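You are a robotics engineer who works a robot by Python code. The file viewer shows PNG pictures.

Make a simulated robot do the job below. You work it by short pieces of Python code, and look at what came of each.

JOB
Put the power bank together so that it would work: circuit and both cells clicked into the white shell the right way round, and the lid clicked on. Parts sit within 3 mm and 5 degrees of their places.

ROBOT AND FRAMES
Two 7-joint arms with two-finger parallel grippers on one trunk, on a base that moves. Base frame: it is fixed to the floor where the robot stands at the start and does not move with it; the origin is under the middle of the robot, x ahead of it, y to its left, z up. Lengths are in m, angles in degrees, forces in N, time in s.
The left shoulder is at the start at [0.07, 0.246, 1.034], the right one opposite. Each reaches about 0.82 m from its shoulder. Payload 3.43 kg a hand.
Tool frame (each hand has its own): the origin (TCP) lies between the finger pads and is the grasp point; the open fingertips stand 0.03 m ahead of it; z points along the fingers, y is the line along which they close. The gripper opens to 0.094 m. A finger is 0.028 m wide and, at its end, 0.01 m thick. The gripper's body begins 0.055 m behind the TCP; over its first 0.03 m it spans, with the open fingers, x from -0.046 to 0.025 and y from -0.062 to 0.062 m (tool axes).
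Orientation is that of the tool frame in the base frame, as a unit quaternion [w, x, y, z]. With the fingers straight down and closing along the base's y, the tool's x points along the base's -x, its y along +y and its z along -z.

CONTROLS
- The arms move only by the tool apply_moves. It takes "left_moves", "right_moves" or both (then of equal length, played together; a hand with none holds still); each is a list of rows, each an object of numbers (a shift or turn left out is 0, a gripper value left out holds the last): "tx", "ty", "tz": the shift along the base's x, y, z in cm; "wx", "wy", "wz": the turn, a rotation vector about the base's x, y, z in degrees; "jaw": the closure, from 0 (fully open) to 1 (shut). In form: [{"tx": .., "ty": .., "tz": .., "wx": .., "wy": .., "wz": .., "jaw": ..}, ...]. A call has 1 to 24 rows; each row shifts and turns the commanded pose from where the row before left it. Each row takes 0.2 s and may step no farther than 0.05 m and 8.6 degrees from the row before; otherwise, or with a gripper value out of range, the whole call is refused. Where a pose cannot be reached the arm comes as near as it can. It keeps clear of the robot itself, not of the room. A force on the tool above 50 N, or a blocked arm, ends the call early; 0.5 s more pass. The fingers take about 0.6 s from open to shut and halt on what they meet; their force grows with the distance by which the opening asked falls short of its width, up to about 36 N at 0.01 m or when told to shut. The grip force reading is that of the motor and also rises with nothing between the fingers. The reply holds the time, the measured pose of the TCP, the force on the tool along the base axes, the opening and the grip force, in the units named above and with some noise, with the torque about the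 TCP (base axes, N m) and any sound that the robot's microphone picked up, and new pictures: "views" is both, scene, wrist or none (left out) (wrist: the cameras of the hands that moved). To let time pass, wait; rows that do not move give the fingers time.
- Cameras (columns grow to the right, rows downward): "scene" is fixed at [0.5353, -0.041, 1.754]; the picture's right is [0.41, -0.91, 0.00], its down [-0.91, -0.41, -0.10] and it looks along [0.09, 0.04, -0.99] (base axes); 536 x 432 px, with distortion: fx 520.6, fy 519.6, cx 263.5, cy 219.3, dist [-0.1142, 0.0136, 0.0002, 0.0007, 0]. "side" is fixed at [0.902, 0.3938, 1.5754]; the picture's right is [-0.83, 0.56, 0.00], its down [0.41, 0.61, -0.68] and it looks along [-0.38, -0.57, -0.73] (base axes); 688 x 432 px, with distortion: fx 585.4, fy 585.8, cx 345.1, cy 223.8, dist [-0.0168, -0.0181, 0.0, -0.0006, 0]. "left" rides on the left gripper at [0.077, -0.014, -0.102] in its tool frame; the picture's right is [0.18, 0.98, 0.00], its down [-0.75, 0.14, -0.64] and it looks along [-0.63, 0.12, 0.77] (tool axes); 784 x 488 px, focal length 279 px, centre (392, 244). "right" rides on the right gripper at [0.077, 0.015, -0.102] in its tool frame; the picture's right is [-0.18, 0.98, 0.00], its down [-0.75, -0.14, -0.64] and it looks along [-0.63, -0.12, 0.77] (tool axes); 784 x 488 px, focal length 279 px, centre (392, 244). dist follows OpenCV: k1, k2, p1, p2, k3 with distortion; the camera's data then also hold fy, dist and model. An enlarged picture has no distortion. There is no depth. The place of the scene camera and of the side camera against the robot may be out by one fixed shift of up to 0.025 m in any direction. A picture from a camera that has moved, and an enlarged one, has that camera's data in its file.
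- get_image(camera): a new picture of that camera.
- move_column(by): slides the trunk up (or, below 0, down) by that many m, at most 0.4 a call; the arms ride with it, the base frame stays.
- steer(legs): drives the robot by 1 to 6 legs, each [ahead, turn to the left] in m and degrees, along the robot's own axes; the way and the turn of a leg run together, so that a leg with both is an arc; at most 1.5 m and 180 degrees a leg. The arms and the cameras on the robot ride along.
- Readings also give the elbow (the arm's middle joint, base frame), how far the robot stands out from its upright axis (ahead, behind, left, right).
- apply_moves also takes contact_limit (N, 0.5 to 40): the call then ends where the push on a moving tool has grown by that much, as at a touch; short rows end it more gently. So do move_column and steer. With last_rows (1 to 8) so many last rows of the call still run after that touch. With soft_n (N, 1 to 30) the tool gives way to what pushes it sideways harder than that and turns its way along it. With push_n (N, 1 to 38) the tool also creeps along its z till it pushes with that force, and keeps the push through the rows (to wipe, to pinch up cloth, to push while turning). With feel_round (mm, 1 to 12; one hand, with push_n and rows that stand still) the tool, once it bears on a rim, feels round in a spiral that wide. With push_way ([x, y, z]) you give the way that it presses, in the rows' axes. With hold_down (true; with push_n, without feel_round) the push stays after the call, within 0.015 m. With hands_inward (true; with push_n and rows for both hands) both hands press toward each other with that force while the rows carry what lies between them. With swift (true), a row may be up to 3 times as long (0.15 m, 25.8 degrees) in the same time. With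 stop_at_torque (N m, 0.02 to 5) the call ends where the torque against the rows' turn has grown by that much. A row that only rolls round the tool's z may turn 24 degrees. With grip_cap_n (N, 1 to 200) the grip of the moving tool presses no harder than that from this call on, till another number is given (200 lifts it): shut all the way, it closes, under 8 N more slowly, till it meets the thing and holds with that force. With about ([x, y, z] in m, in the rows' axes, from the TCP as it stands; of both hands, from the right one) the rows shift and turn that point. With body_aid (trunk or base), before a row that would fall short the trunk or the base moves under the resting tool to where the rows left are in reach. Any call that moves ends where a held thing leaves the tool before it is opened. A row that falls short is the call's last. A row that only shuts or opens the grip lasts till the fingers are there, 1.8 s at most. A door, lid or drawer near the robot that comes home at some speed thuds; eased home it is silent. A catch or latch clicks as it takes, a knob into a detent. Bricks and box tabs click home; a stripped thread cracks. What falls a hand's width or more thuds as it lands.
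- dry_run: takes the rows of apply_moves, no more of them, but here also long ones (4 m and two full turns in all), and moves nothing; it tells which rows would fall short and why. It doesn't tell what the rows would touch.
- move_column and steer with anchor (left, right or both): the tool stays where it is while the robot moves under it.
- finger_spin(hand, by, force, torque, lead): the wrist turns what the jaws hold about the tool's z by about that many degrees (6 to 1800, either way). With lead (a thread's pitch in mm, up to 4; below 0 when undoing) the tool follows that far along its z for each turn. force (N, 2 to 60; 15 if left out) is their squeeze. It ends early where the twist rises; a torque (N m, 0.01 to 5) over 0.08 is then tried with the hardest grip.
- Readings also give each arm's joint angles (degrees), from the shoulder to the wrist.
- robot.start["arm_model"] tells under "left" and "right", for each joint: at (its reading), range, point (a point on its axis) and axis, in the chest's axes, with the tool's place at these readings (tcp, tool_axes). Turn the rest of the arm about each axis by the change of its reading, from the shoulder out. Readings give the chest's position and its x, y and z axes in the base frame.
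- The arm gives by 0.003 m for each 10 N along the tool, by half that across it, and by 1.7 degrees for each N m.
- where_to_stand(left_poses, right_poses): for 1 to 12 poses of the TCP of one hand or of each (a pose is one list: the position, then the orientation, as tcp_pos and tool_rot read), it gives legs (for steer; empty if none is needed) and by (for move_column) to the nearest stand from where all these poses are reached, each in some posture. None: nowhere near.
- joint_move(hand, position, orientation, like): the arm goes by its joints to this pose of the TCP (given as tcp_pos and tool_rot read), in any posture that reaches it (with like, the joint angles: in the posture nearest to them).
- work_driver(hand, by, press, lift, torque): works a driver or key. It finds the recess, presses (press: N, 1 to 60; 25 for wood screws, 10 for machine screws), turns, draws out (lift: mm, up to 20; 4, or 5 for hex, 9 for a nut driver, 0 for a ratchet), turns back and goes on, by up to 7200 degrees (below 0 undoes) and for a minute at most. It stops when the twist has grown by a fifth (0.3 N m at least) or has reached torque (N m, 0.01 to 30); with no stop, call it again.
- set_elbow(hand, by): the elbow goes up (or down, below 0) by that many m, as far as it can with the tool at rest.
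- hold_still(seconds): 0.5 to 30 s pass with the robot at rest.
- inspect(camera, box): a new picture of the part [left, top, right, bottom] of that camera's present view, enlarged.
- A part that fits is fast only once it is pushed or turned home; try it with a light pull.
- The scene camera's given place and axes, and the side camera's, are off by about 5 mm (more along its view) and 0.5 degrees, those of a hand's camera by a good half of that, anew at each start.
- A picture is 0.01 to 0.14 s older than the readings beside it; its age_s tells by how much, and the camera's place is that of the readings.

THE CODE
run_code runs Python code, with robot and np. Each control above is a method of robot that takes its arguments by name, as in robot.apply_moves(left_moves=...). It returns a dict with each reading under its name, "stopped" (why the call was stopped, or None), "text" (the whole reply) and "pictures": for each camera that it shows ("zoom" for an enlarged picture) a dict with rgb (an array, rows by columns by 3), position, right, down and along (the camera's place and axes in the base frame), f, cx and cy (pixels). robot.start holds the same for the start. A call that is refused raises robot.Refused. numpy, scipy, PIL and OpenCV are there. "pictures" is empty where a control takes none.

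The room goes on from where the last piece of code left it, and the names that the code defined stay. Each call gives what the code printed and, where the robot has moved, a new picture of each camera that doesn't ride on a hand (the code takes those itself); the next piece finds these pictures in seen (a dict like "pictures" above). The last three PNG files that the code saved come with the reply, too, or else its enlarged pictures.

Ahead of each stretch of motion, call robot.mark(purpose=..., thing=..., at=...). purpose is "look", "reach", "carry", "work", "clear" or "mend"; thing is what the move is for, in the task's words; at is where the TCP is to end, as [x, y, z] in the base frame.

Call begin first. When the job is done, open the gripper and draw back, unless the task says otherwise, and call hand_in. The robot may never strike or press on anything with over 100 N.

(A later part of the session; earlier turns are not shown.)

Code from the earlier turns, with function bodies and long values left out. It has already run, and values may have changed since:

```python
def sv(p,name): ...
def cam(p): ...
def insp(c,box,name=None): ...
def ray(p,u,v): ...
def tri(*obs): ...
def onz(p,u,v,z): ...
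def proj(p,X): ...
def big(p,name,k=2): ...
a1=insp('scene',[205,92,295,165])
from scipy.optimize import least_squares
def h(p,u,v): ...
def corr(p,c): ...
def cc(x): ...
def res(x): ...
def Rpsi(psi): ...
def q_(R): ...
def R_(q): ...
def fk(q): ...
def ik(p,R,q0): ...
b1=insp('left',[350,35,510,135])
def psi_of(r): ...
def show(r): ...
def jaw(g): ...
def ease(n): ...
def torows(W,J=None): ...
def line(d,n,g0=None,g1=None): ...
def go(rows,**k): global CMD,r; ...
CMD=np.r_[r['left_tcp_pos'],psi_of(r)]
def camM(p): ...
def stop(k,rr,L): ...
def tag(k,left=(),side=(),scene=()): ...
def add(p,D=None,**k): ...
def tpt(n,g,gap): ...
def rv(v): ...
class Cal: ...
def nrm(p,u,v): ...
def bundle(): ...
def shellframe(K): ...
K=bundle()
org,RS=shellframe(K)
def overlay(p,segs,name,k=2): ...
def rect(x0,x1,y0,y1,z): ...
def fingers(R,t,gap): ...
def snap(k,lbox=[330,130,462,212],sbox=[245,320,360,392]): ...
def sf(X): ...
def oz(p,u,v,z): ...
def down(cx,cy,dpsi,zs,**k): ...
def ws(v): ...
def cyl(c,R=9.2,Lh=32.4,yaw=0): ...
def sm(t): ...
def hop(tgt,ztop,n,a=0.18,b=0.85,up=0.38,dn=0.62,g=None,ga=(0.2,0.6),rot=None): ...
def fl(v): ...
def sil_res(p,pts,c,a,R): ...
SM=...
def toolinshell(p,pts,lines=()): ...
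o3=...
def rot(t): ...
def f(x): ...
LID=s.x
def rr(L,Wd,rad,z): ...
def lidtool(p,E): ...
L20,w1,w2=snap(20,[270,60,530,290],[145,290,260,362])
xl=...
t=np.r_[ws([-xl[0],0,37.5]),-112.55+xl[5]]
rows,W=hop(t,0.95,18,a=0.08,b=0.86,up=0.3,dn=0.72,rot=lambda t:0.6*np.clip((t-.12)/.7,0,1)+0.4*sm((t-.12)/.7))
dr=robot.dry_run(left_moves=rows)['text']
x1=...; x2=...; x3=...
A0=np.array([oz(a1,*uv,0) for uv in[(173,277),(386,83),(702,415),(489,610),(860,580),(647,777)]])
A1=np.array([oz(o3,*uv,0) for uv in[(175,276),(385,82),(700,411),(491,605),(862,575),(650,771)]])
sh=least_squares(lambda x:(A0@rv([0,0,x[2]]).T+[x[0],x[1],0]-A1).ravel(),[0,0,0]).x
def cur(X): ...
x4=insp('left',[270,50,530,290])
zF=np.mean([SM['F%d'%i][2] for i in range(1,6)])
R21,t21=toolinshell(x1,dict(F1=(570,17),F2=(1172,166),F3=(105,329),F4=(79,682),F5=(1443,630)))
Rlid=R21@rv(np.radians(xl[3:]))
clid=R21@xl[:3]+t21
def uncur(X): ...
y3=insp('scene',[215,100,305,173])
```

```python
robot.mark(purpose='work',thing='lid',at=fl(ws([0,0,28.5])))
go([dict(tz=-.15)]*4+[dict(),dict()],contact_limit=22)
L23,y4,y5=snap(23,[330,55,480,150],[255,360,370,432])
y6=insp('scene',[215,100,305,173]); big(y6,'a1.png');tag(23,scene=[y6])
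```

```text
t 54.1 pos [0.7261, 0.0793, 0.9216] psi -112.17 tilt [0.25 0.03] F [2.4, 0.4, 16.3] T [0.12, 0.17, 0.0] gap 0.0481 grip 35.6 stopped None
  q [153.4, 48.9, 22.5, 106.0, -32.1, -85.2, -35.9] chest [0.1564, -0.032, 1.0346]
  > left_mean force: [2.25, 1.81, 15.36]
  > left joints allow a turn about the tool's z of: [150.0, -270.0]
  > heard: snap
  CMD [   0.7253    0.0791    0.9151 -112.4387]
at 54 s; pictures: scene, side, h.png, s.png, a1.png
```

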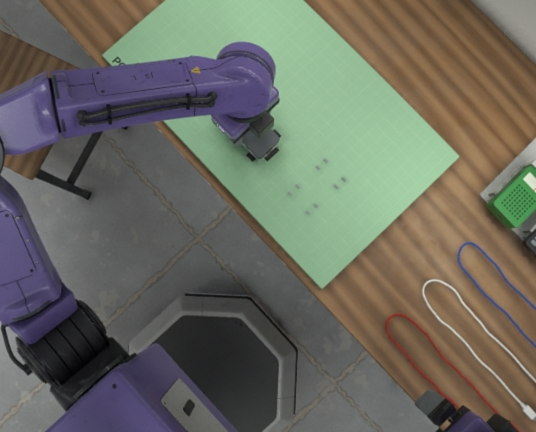

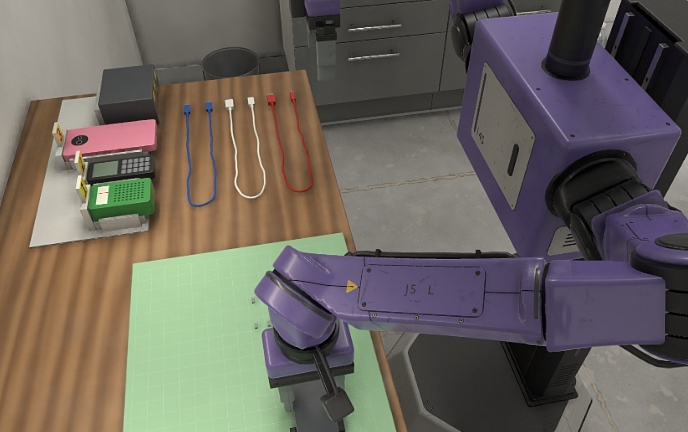

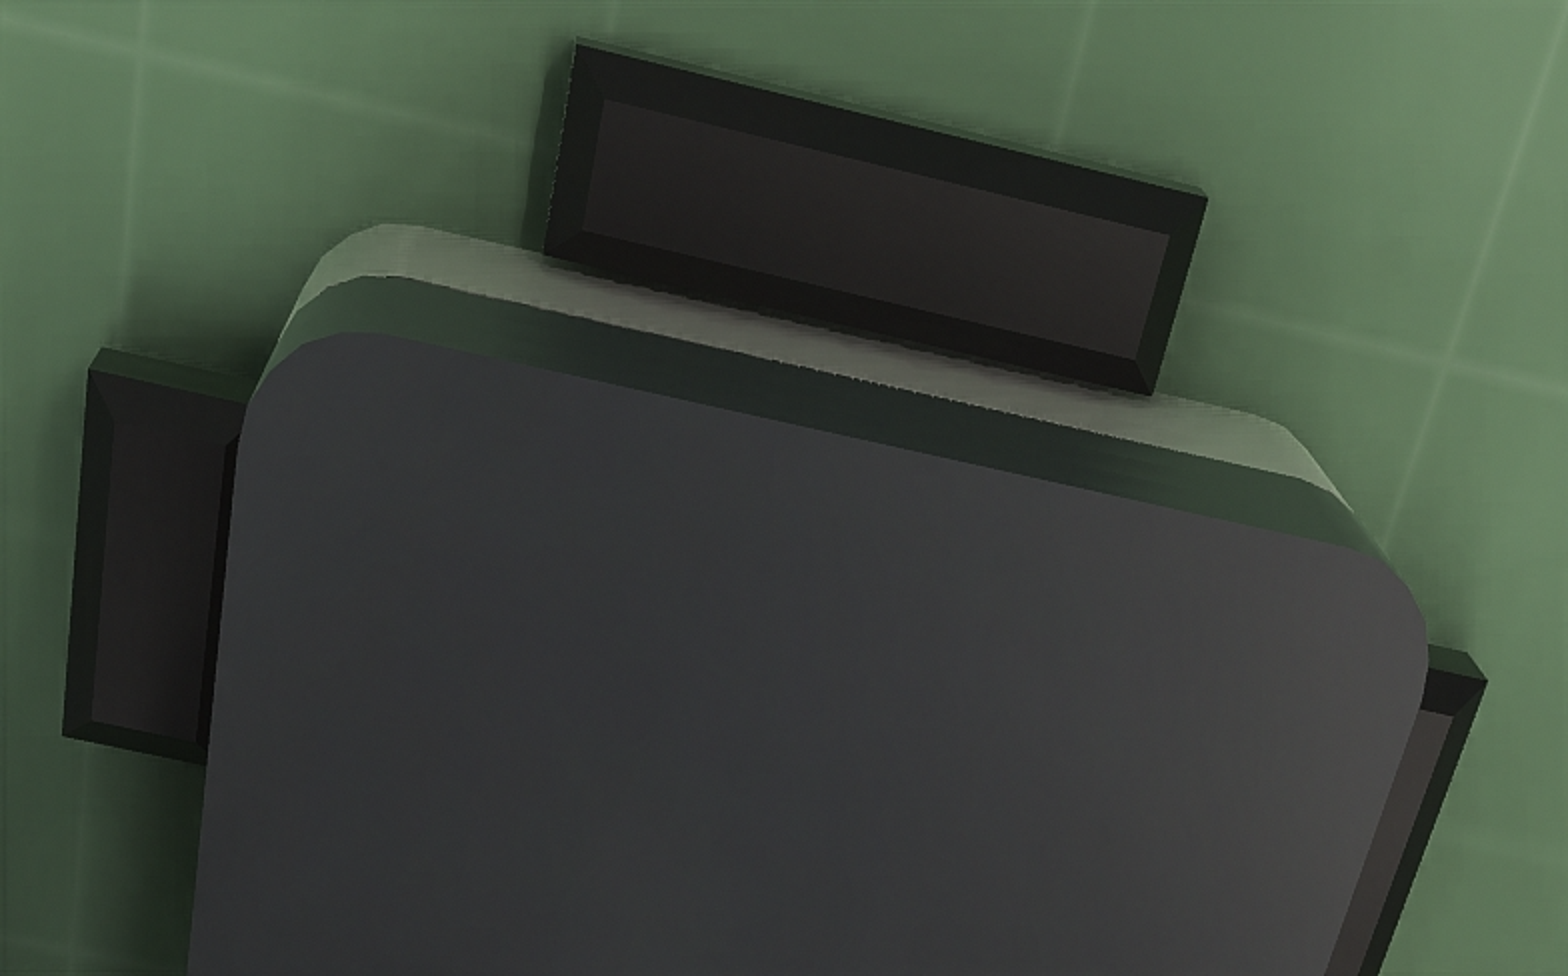

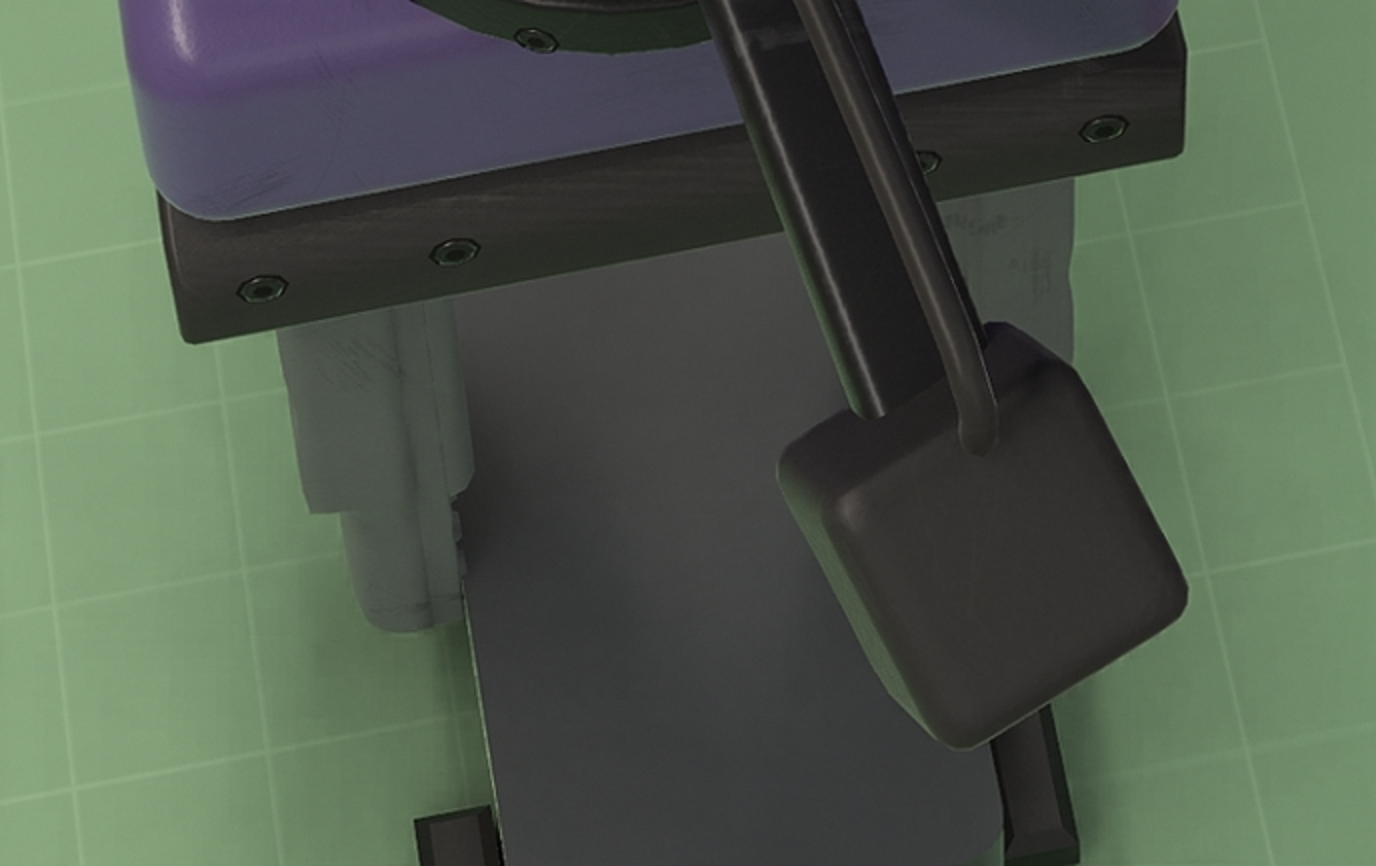

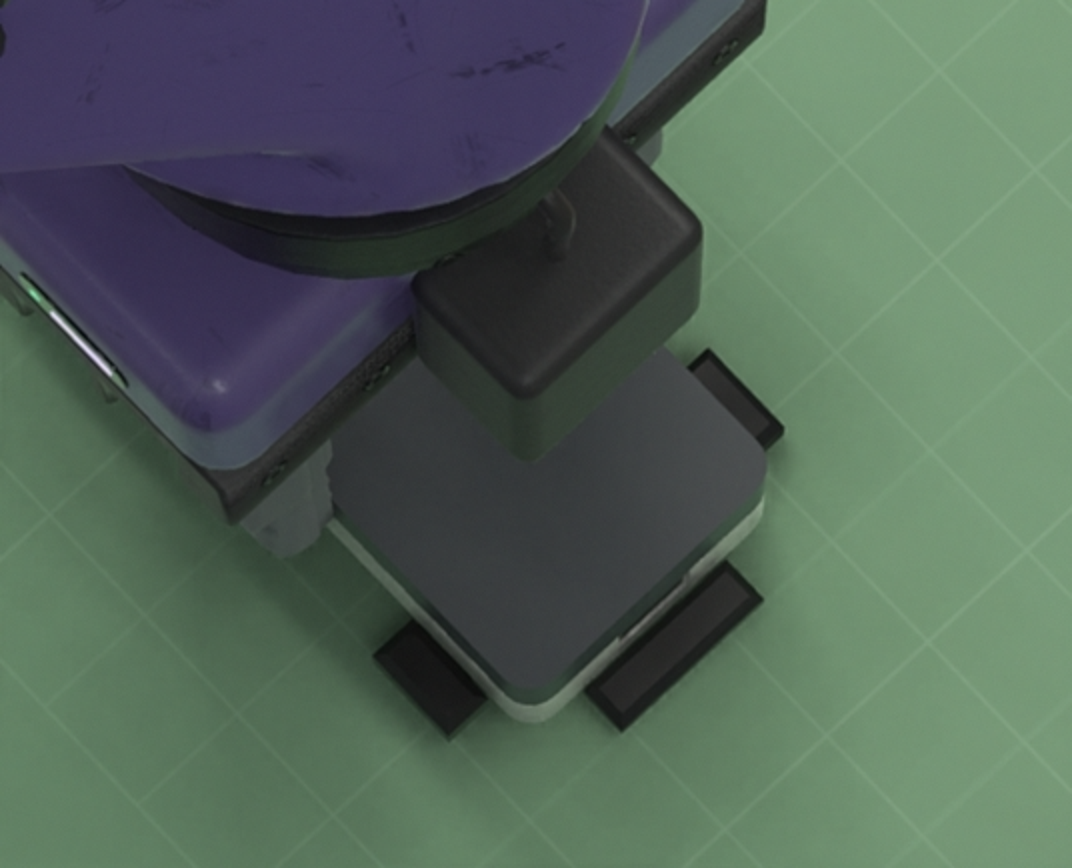

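```python
robot.mark(purpose='work',thing='lid',at=fl(ws([0,0,31])))
go([dict(tz=.4),dict(tz=.4),dict(tz=.23)])
L24,y7,y8=snap(24,[330,55,480,150],[255,360,370,432])
y9=insp('scene',[215,100,305,173]); big(y9,'a1.png');tag(24,scene=[y9])
```

```text
t 55.2 pos [0.7262, 0.0779, 0.9241] psi -112.02 tilt [ 0.16 -0.03] F [0.1, -0.6, -1.6] T [0.0, 0.01, 0.01] gap 0.0481 grip 35.7 stopped None
  q [154.1, 48.8, 22.3, 106.2, -31.6, -85.6, -35.7] chest [0.1567, -0.0325, 1.0344]
  > left joints allow a turn about the tool's z of: [150.0, -270.0]
  CMD [   0.7253    0.0791    0.9254 -112.4387]
at 55 s; pictures: scene, side, h.png, s.png, a1.png
```

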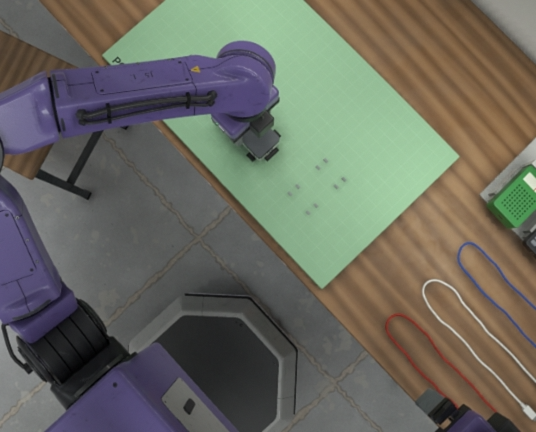

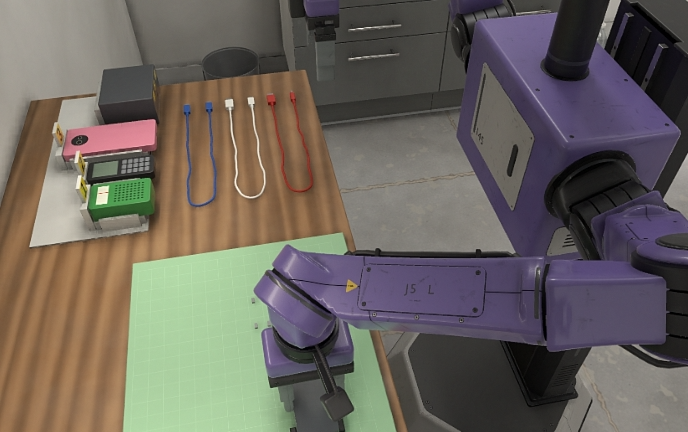

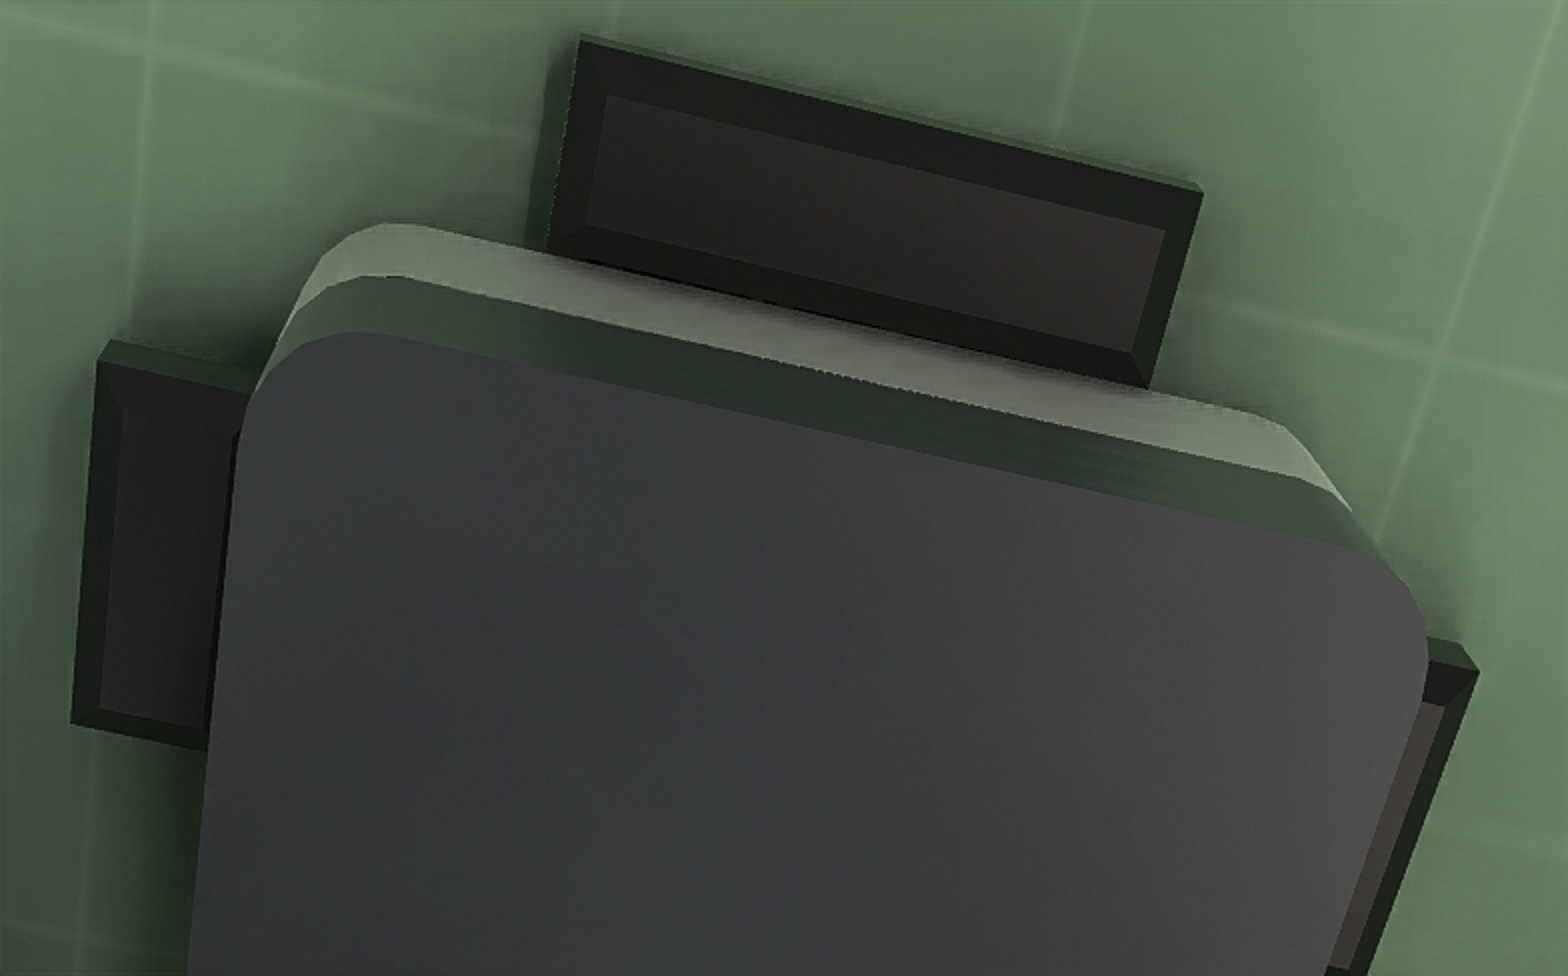

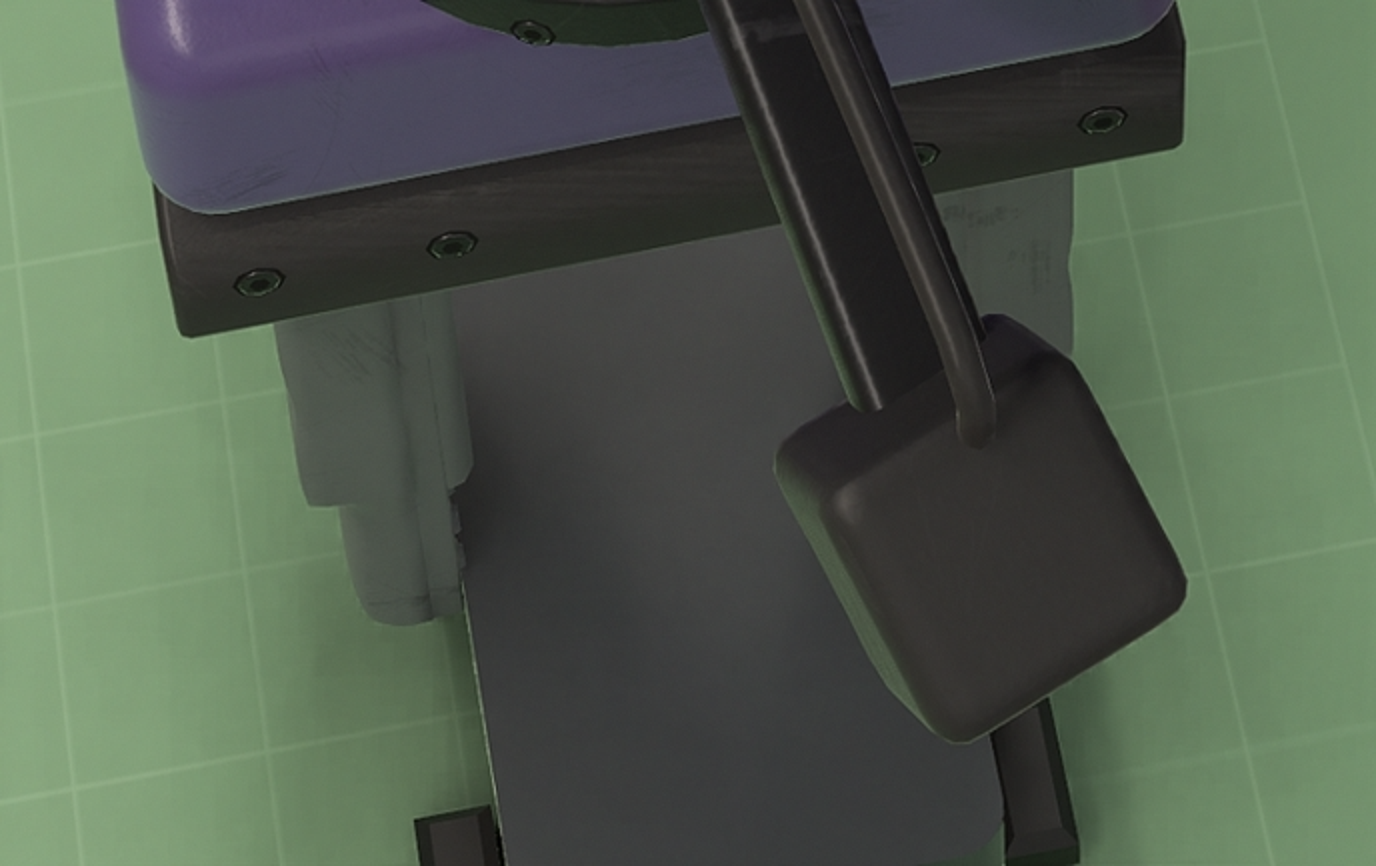

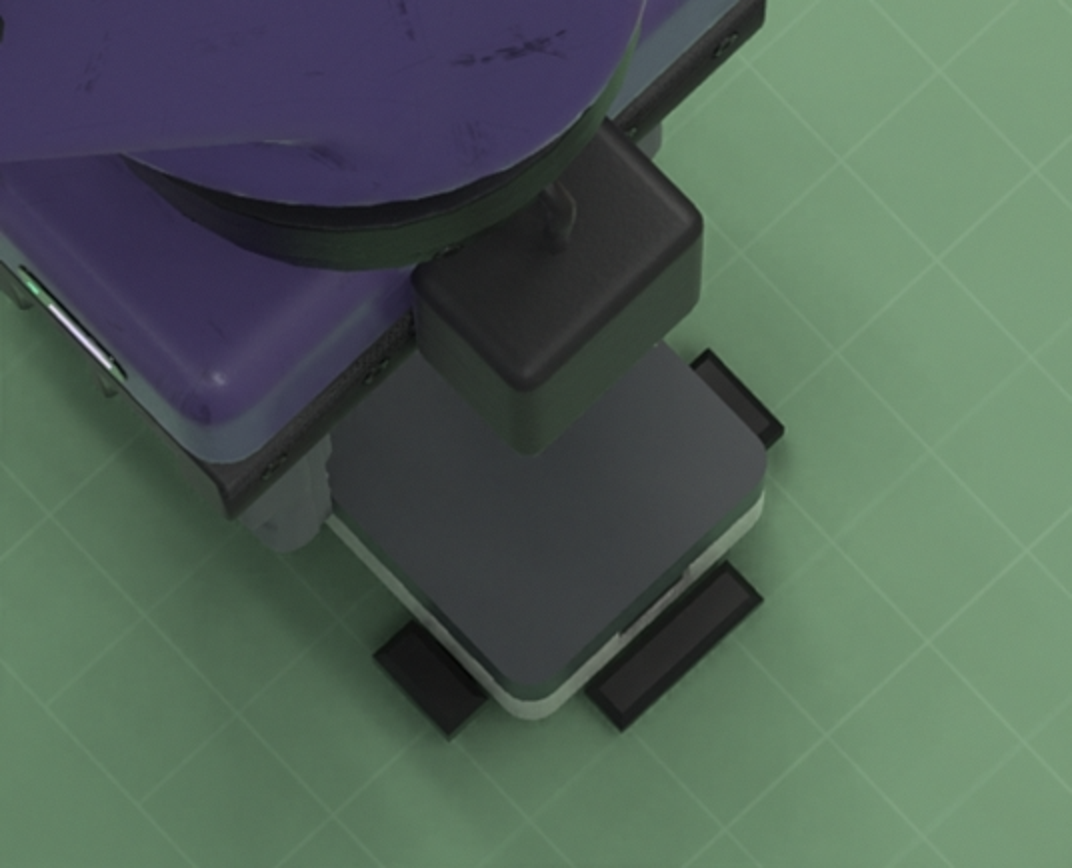

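```python
end=np.array([0.665,0.125,1.05,CMD[3]])
robot.mark(purpose='clear',thing='lid',at=fl(end))
go([dict(tz=-.18),dict(tz=-.12),dict(jaw=jaw(.064))])
n=9;t=np.arange(n+1)/n;d=end-CMD
W=np.c_[sm((t-.25)/.75)*d[0],sm((t-.25)/.75)*d[1],ease(n)*d[2],0*t]
go(torows(W,[jaw(.064+.03*min(1,k*2)) for k in t]))
E1=insp('scene',[205,92,295,165]); big(E1,'a1.png')
E2=insp('side',[255,345,375,432]); big(E2,'a2.png');tag(25,side=[E2],scene=[E1])
overlay(K.cam(E1),[(ws(uncur(rr(LID[4],LID[5],5,z))),(255,255,0)) for z in(7.6,)],'o1.png')
```

```text
t 56.1 pos [0.7267, 0.0777, 0.921] psi -112.02 tilt [0.25 0.03] F [-0.5, 0.1, -0.3] T [0.02, 0.02, 0.02] gap 0.064 grip 0.1 stopped None
  q [153.8, 48.8, 22.3, 106.2, -32.0, -85.1, -35.9] chest [0.1566, -0.0326, 1.0345]
  > left joints allow a turn about the tool's z of: [150.0, -270.0]
  CMD [   0.7253    0.0791    0.9224 -112.4387]
t 58.5 pos [0.6651, 0.1234, 1.0508] psi -112.43 tilt [ 0.32 -0.06] F [0.0, -0.3, 0.6] T [0.0, 0.0, 0.03] gap 0.0941 grip 0.0 stopped None
  q [169.8, 65.0, 34.1, 110.7, -14.9, -124.9, -12.1] chest [0.1573, -0.0322, 1.0335]
  > left joints allow a turn about the tool's z of: [200.0, -180.0]
  CMD [   0.665     0.125     1.05   -112.4387]
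at 58 s; pictures: scene, side, a1.png, a2.png, o1.png
```

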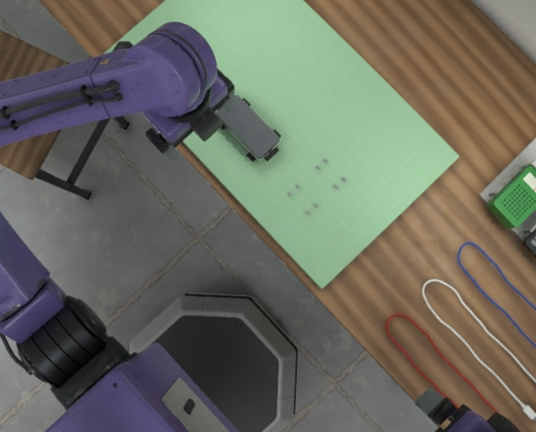

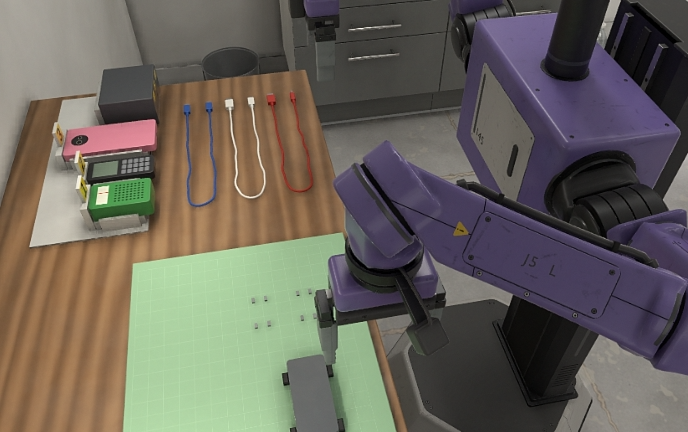

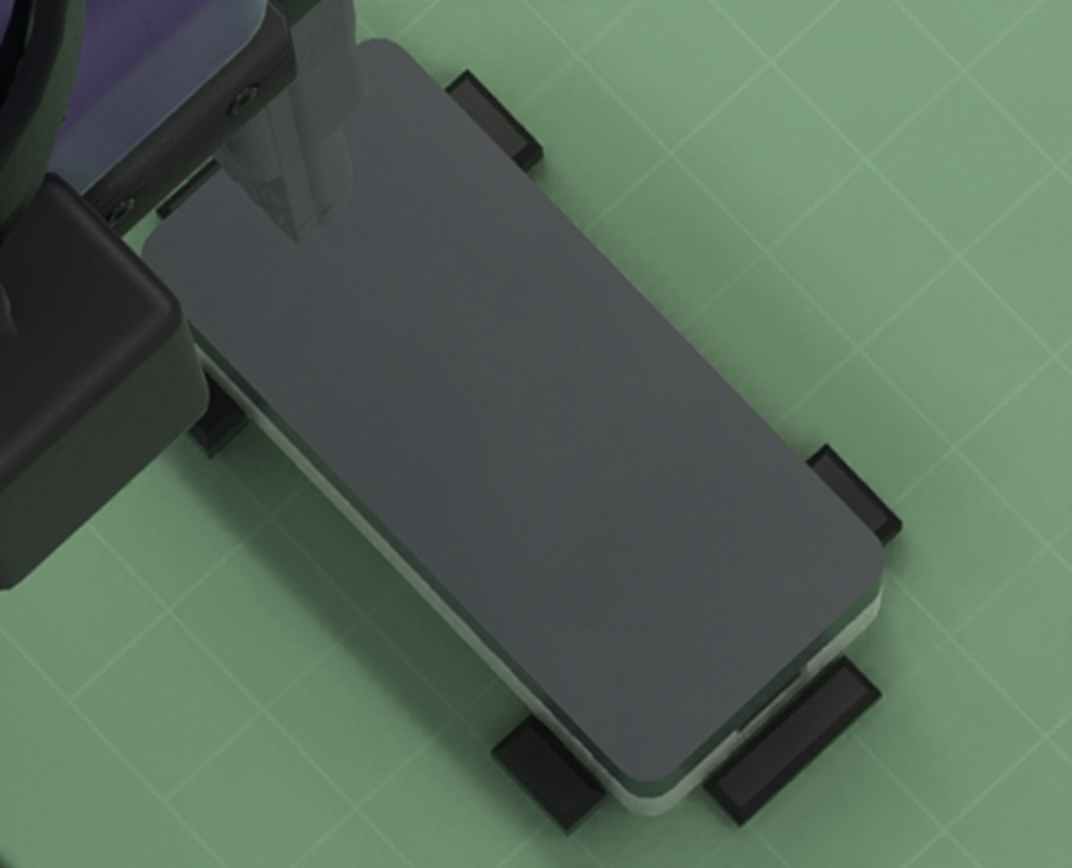

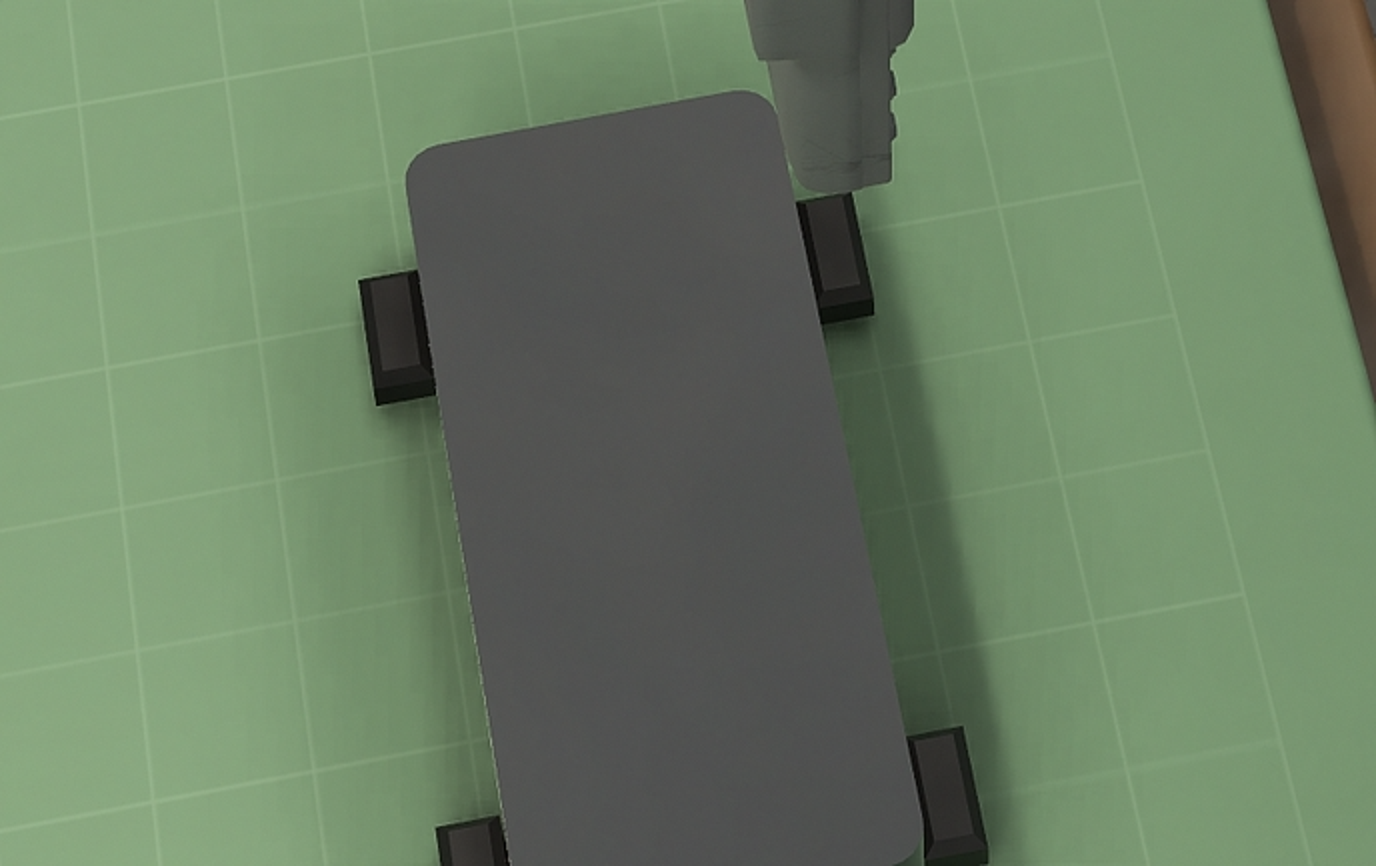

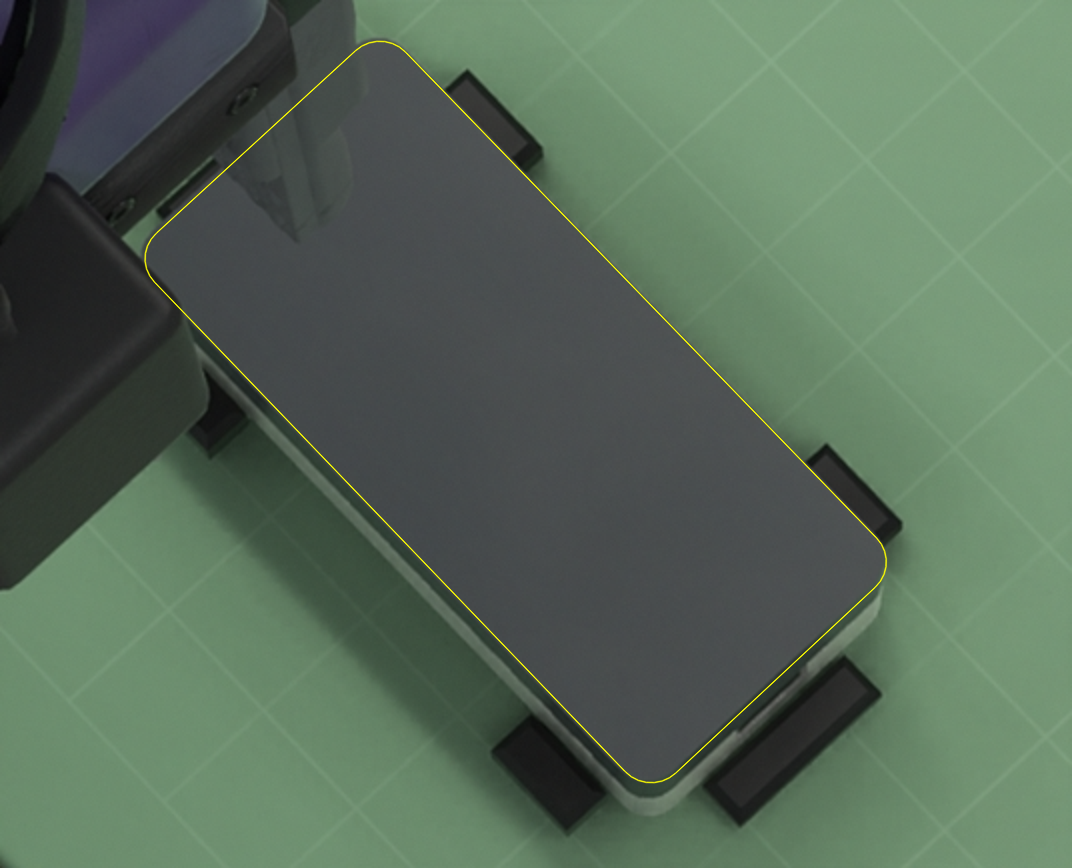

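```python
Lf=robot.get_image(camera='left')['pictures']['left'];sv(Lf,'l.png')
u,v=proj(Lf,org)[0];print(u,v)
big(insp('left',[int(u-65),int(v-45),int(u+65),int(v+45)]),'h.png')
big(insp('scene',[245,130,295,170]),'a1.png')
```

```text
460.63676424962836 157.9498728349991
at 58 s; pictures: l.png, h.png, a1.png
```

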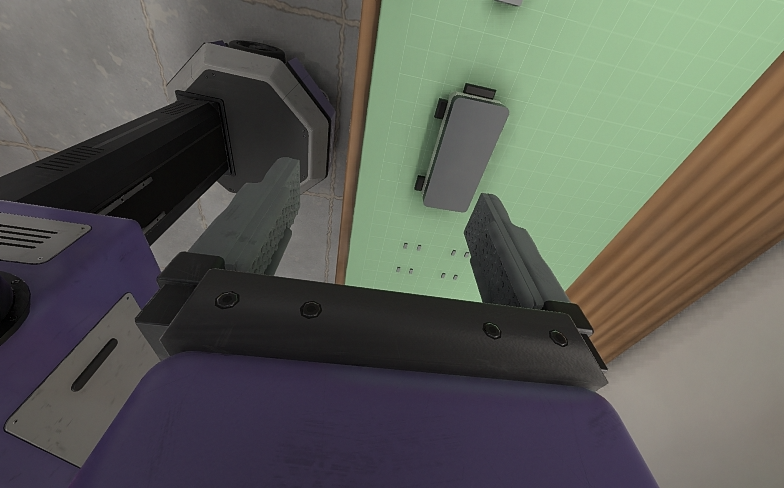

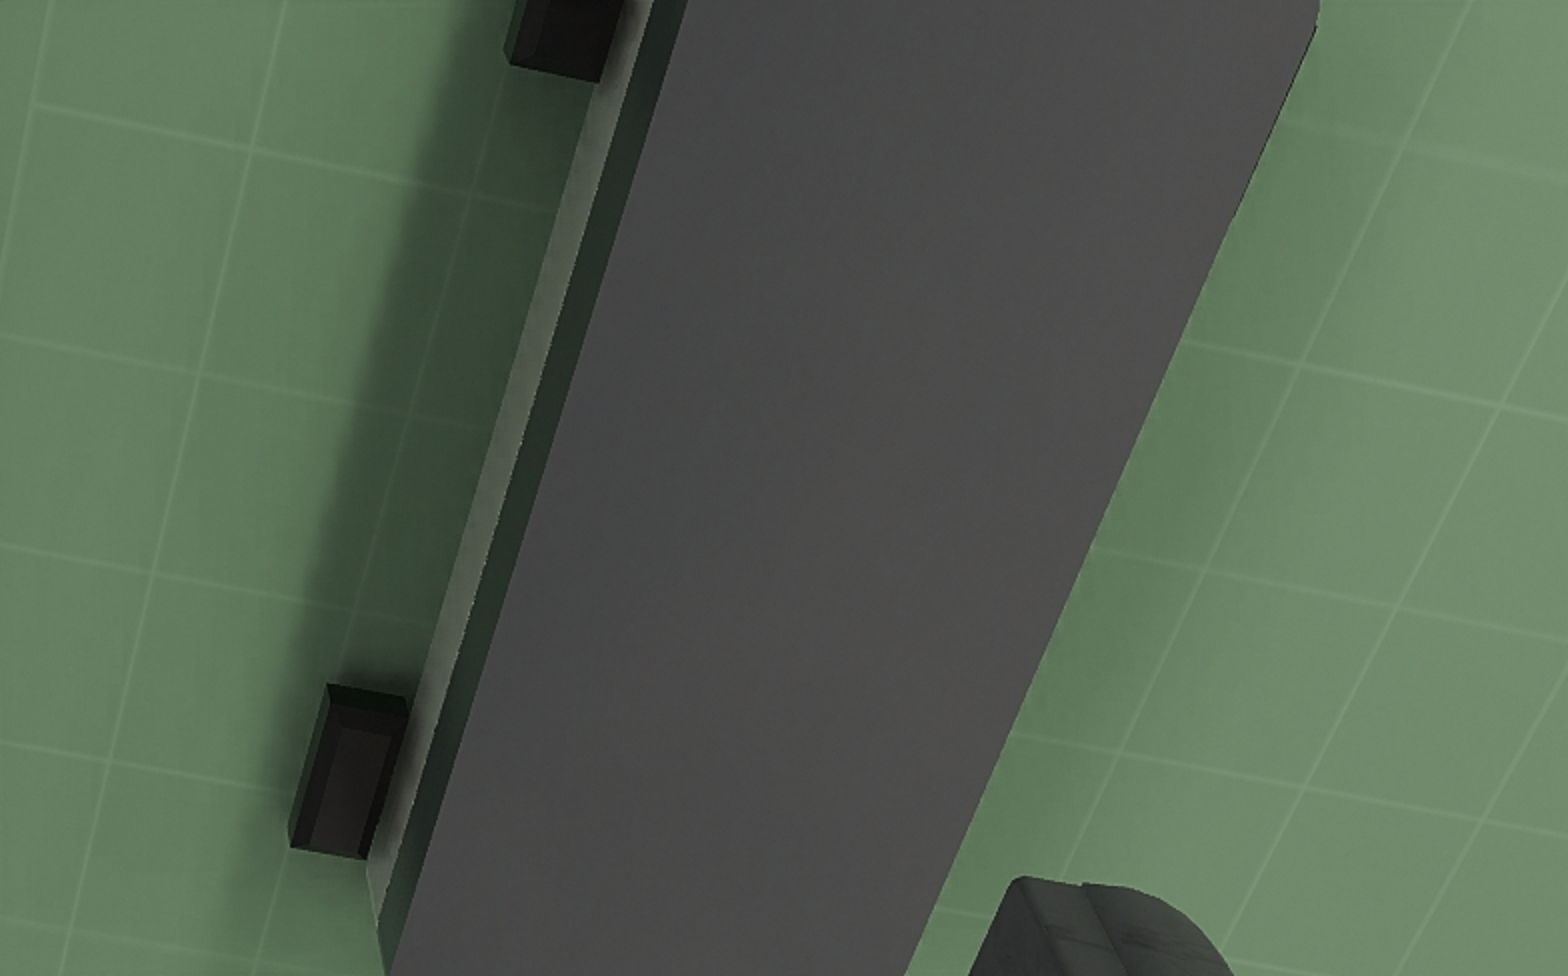

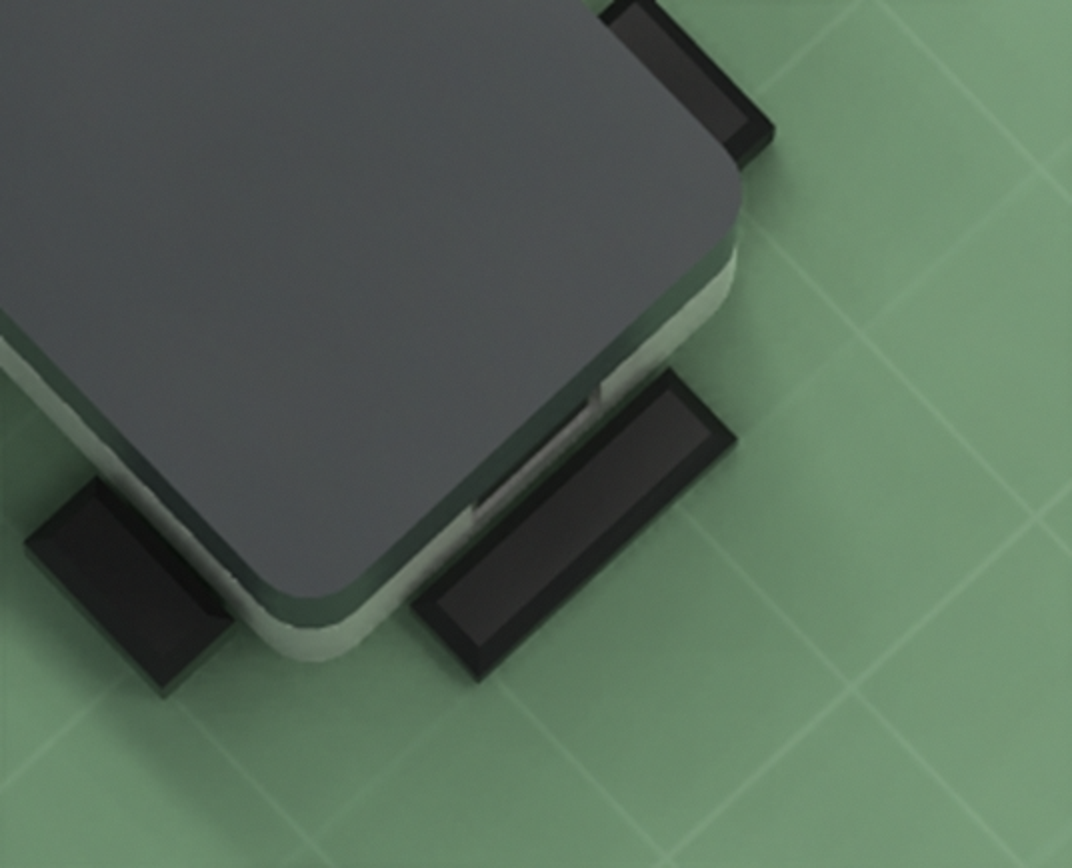

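Request:
hand_in()

```text
Handed in.
```

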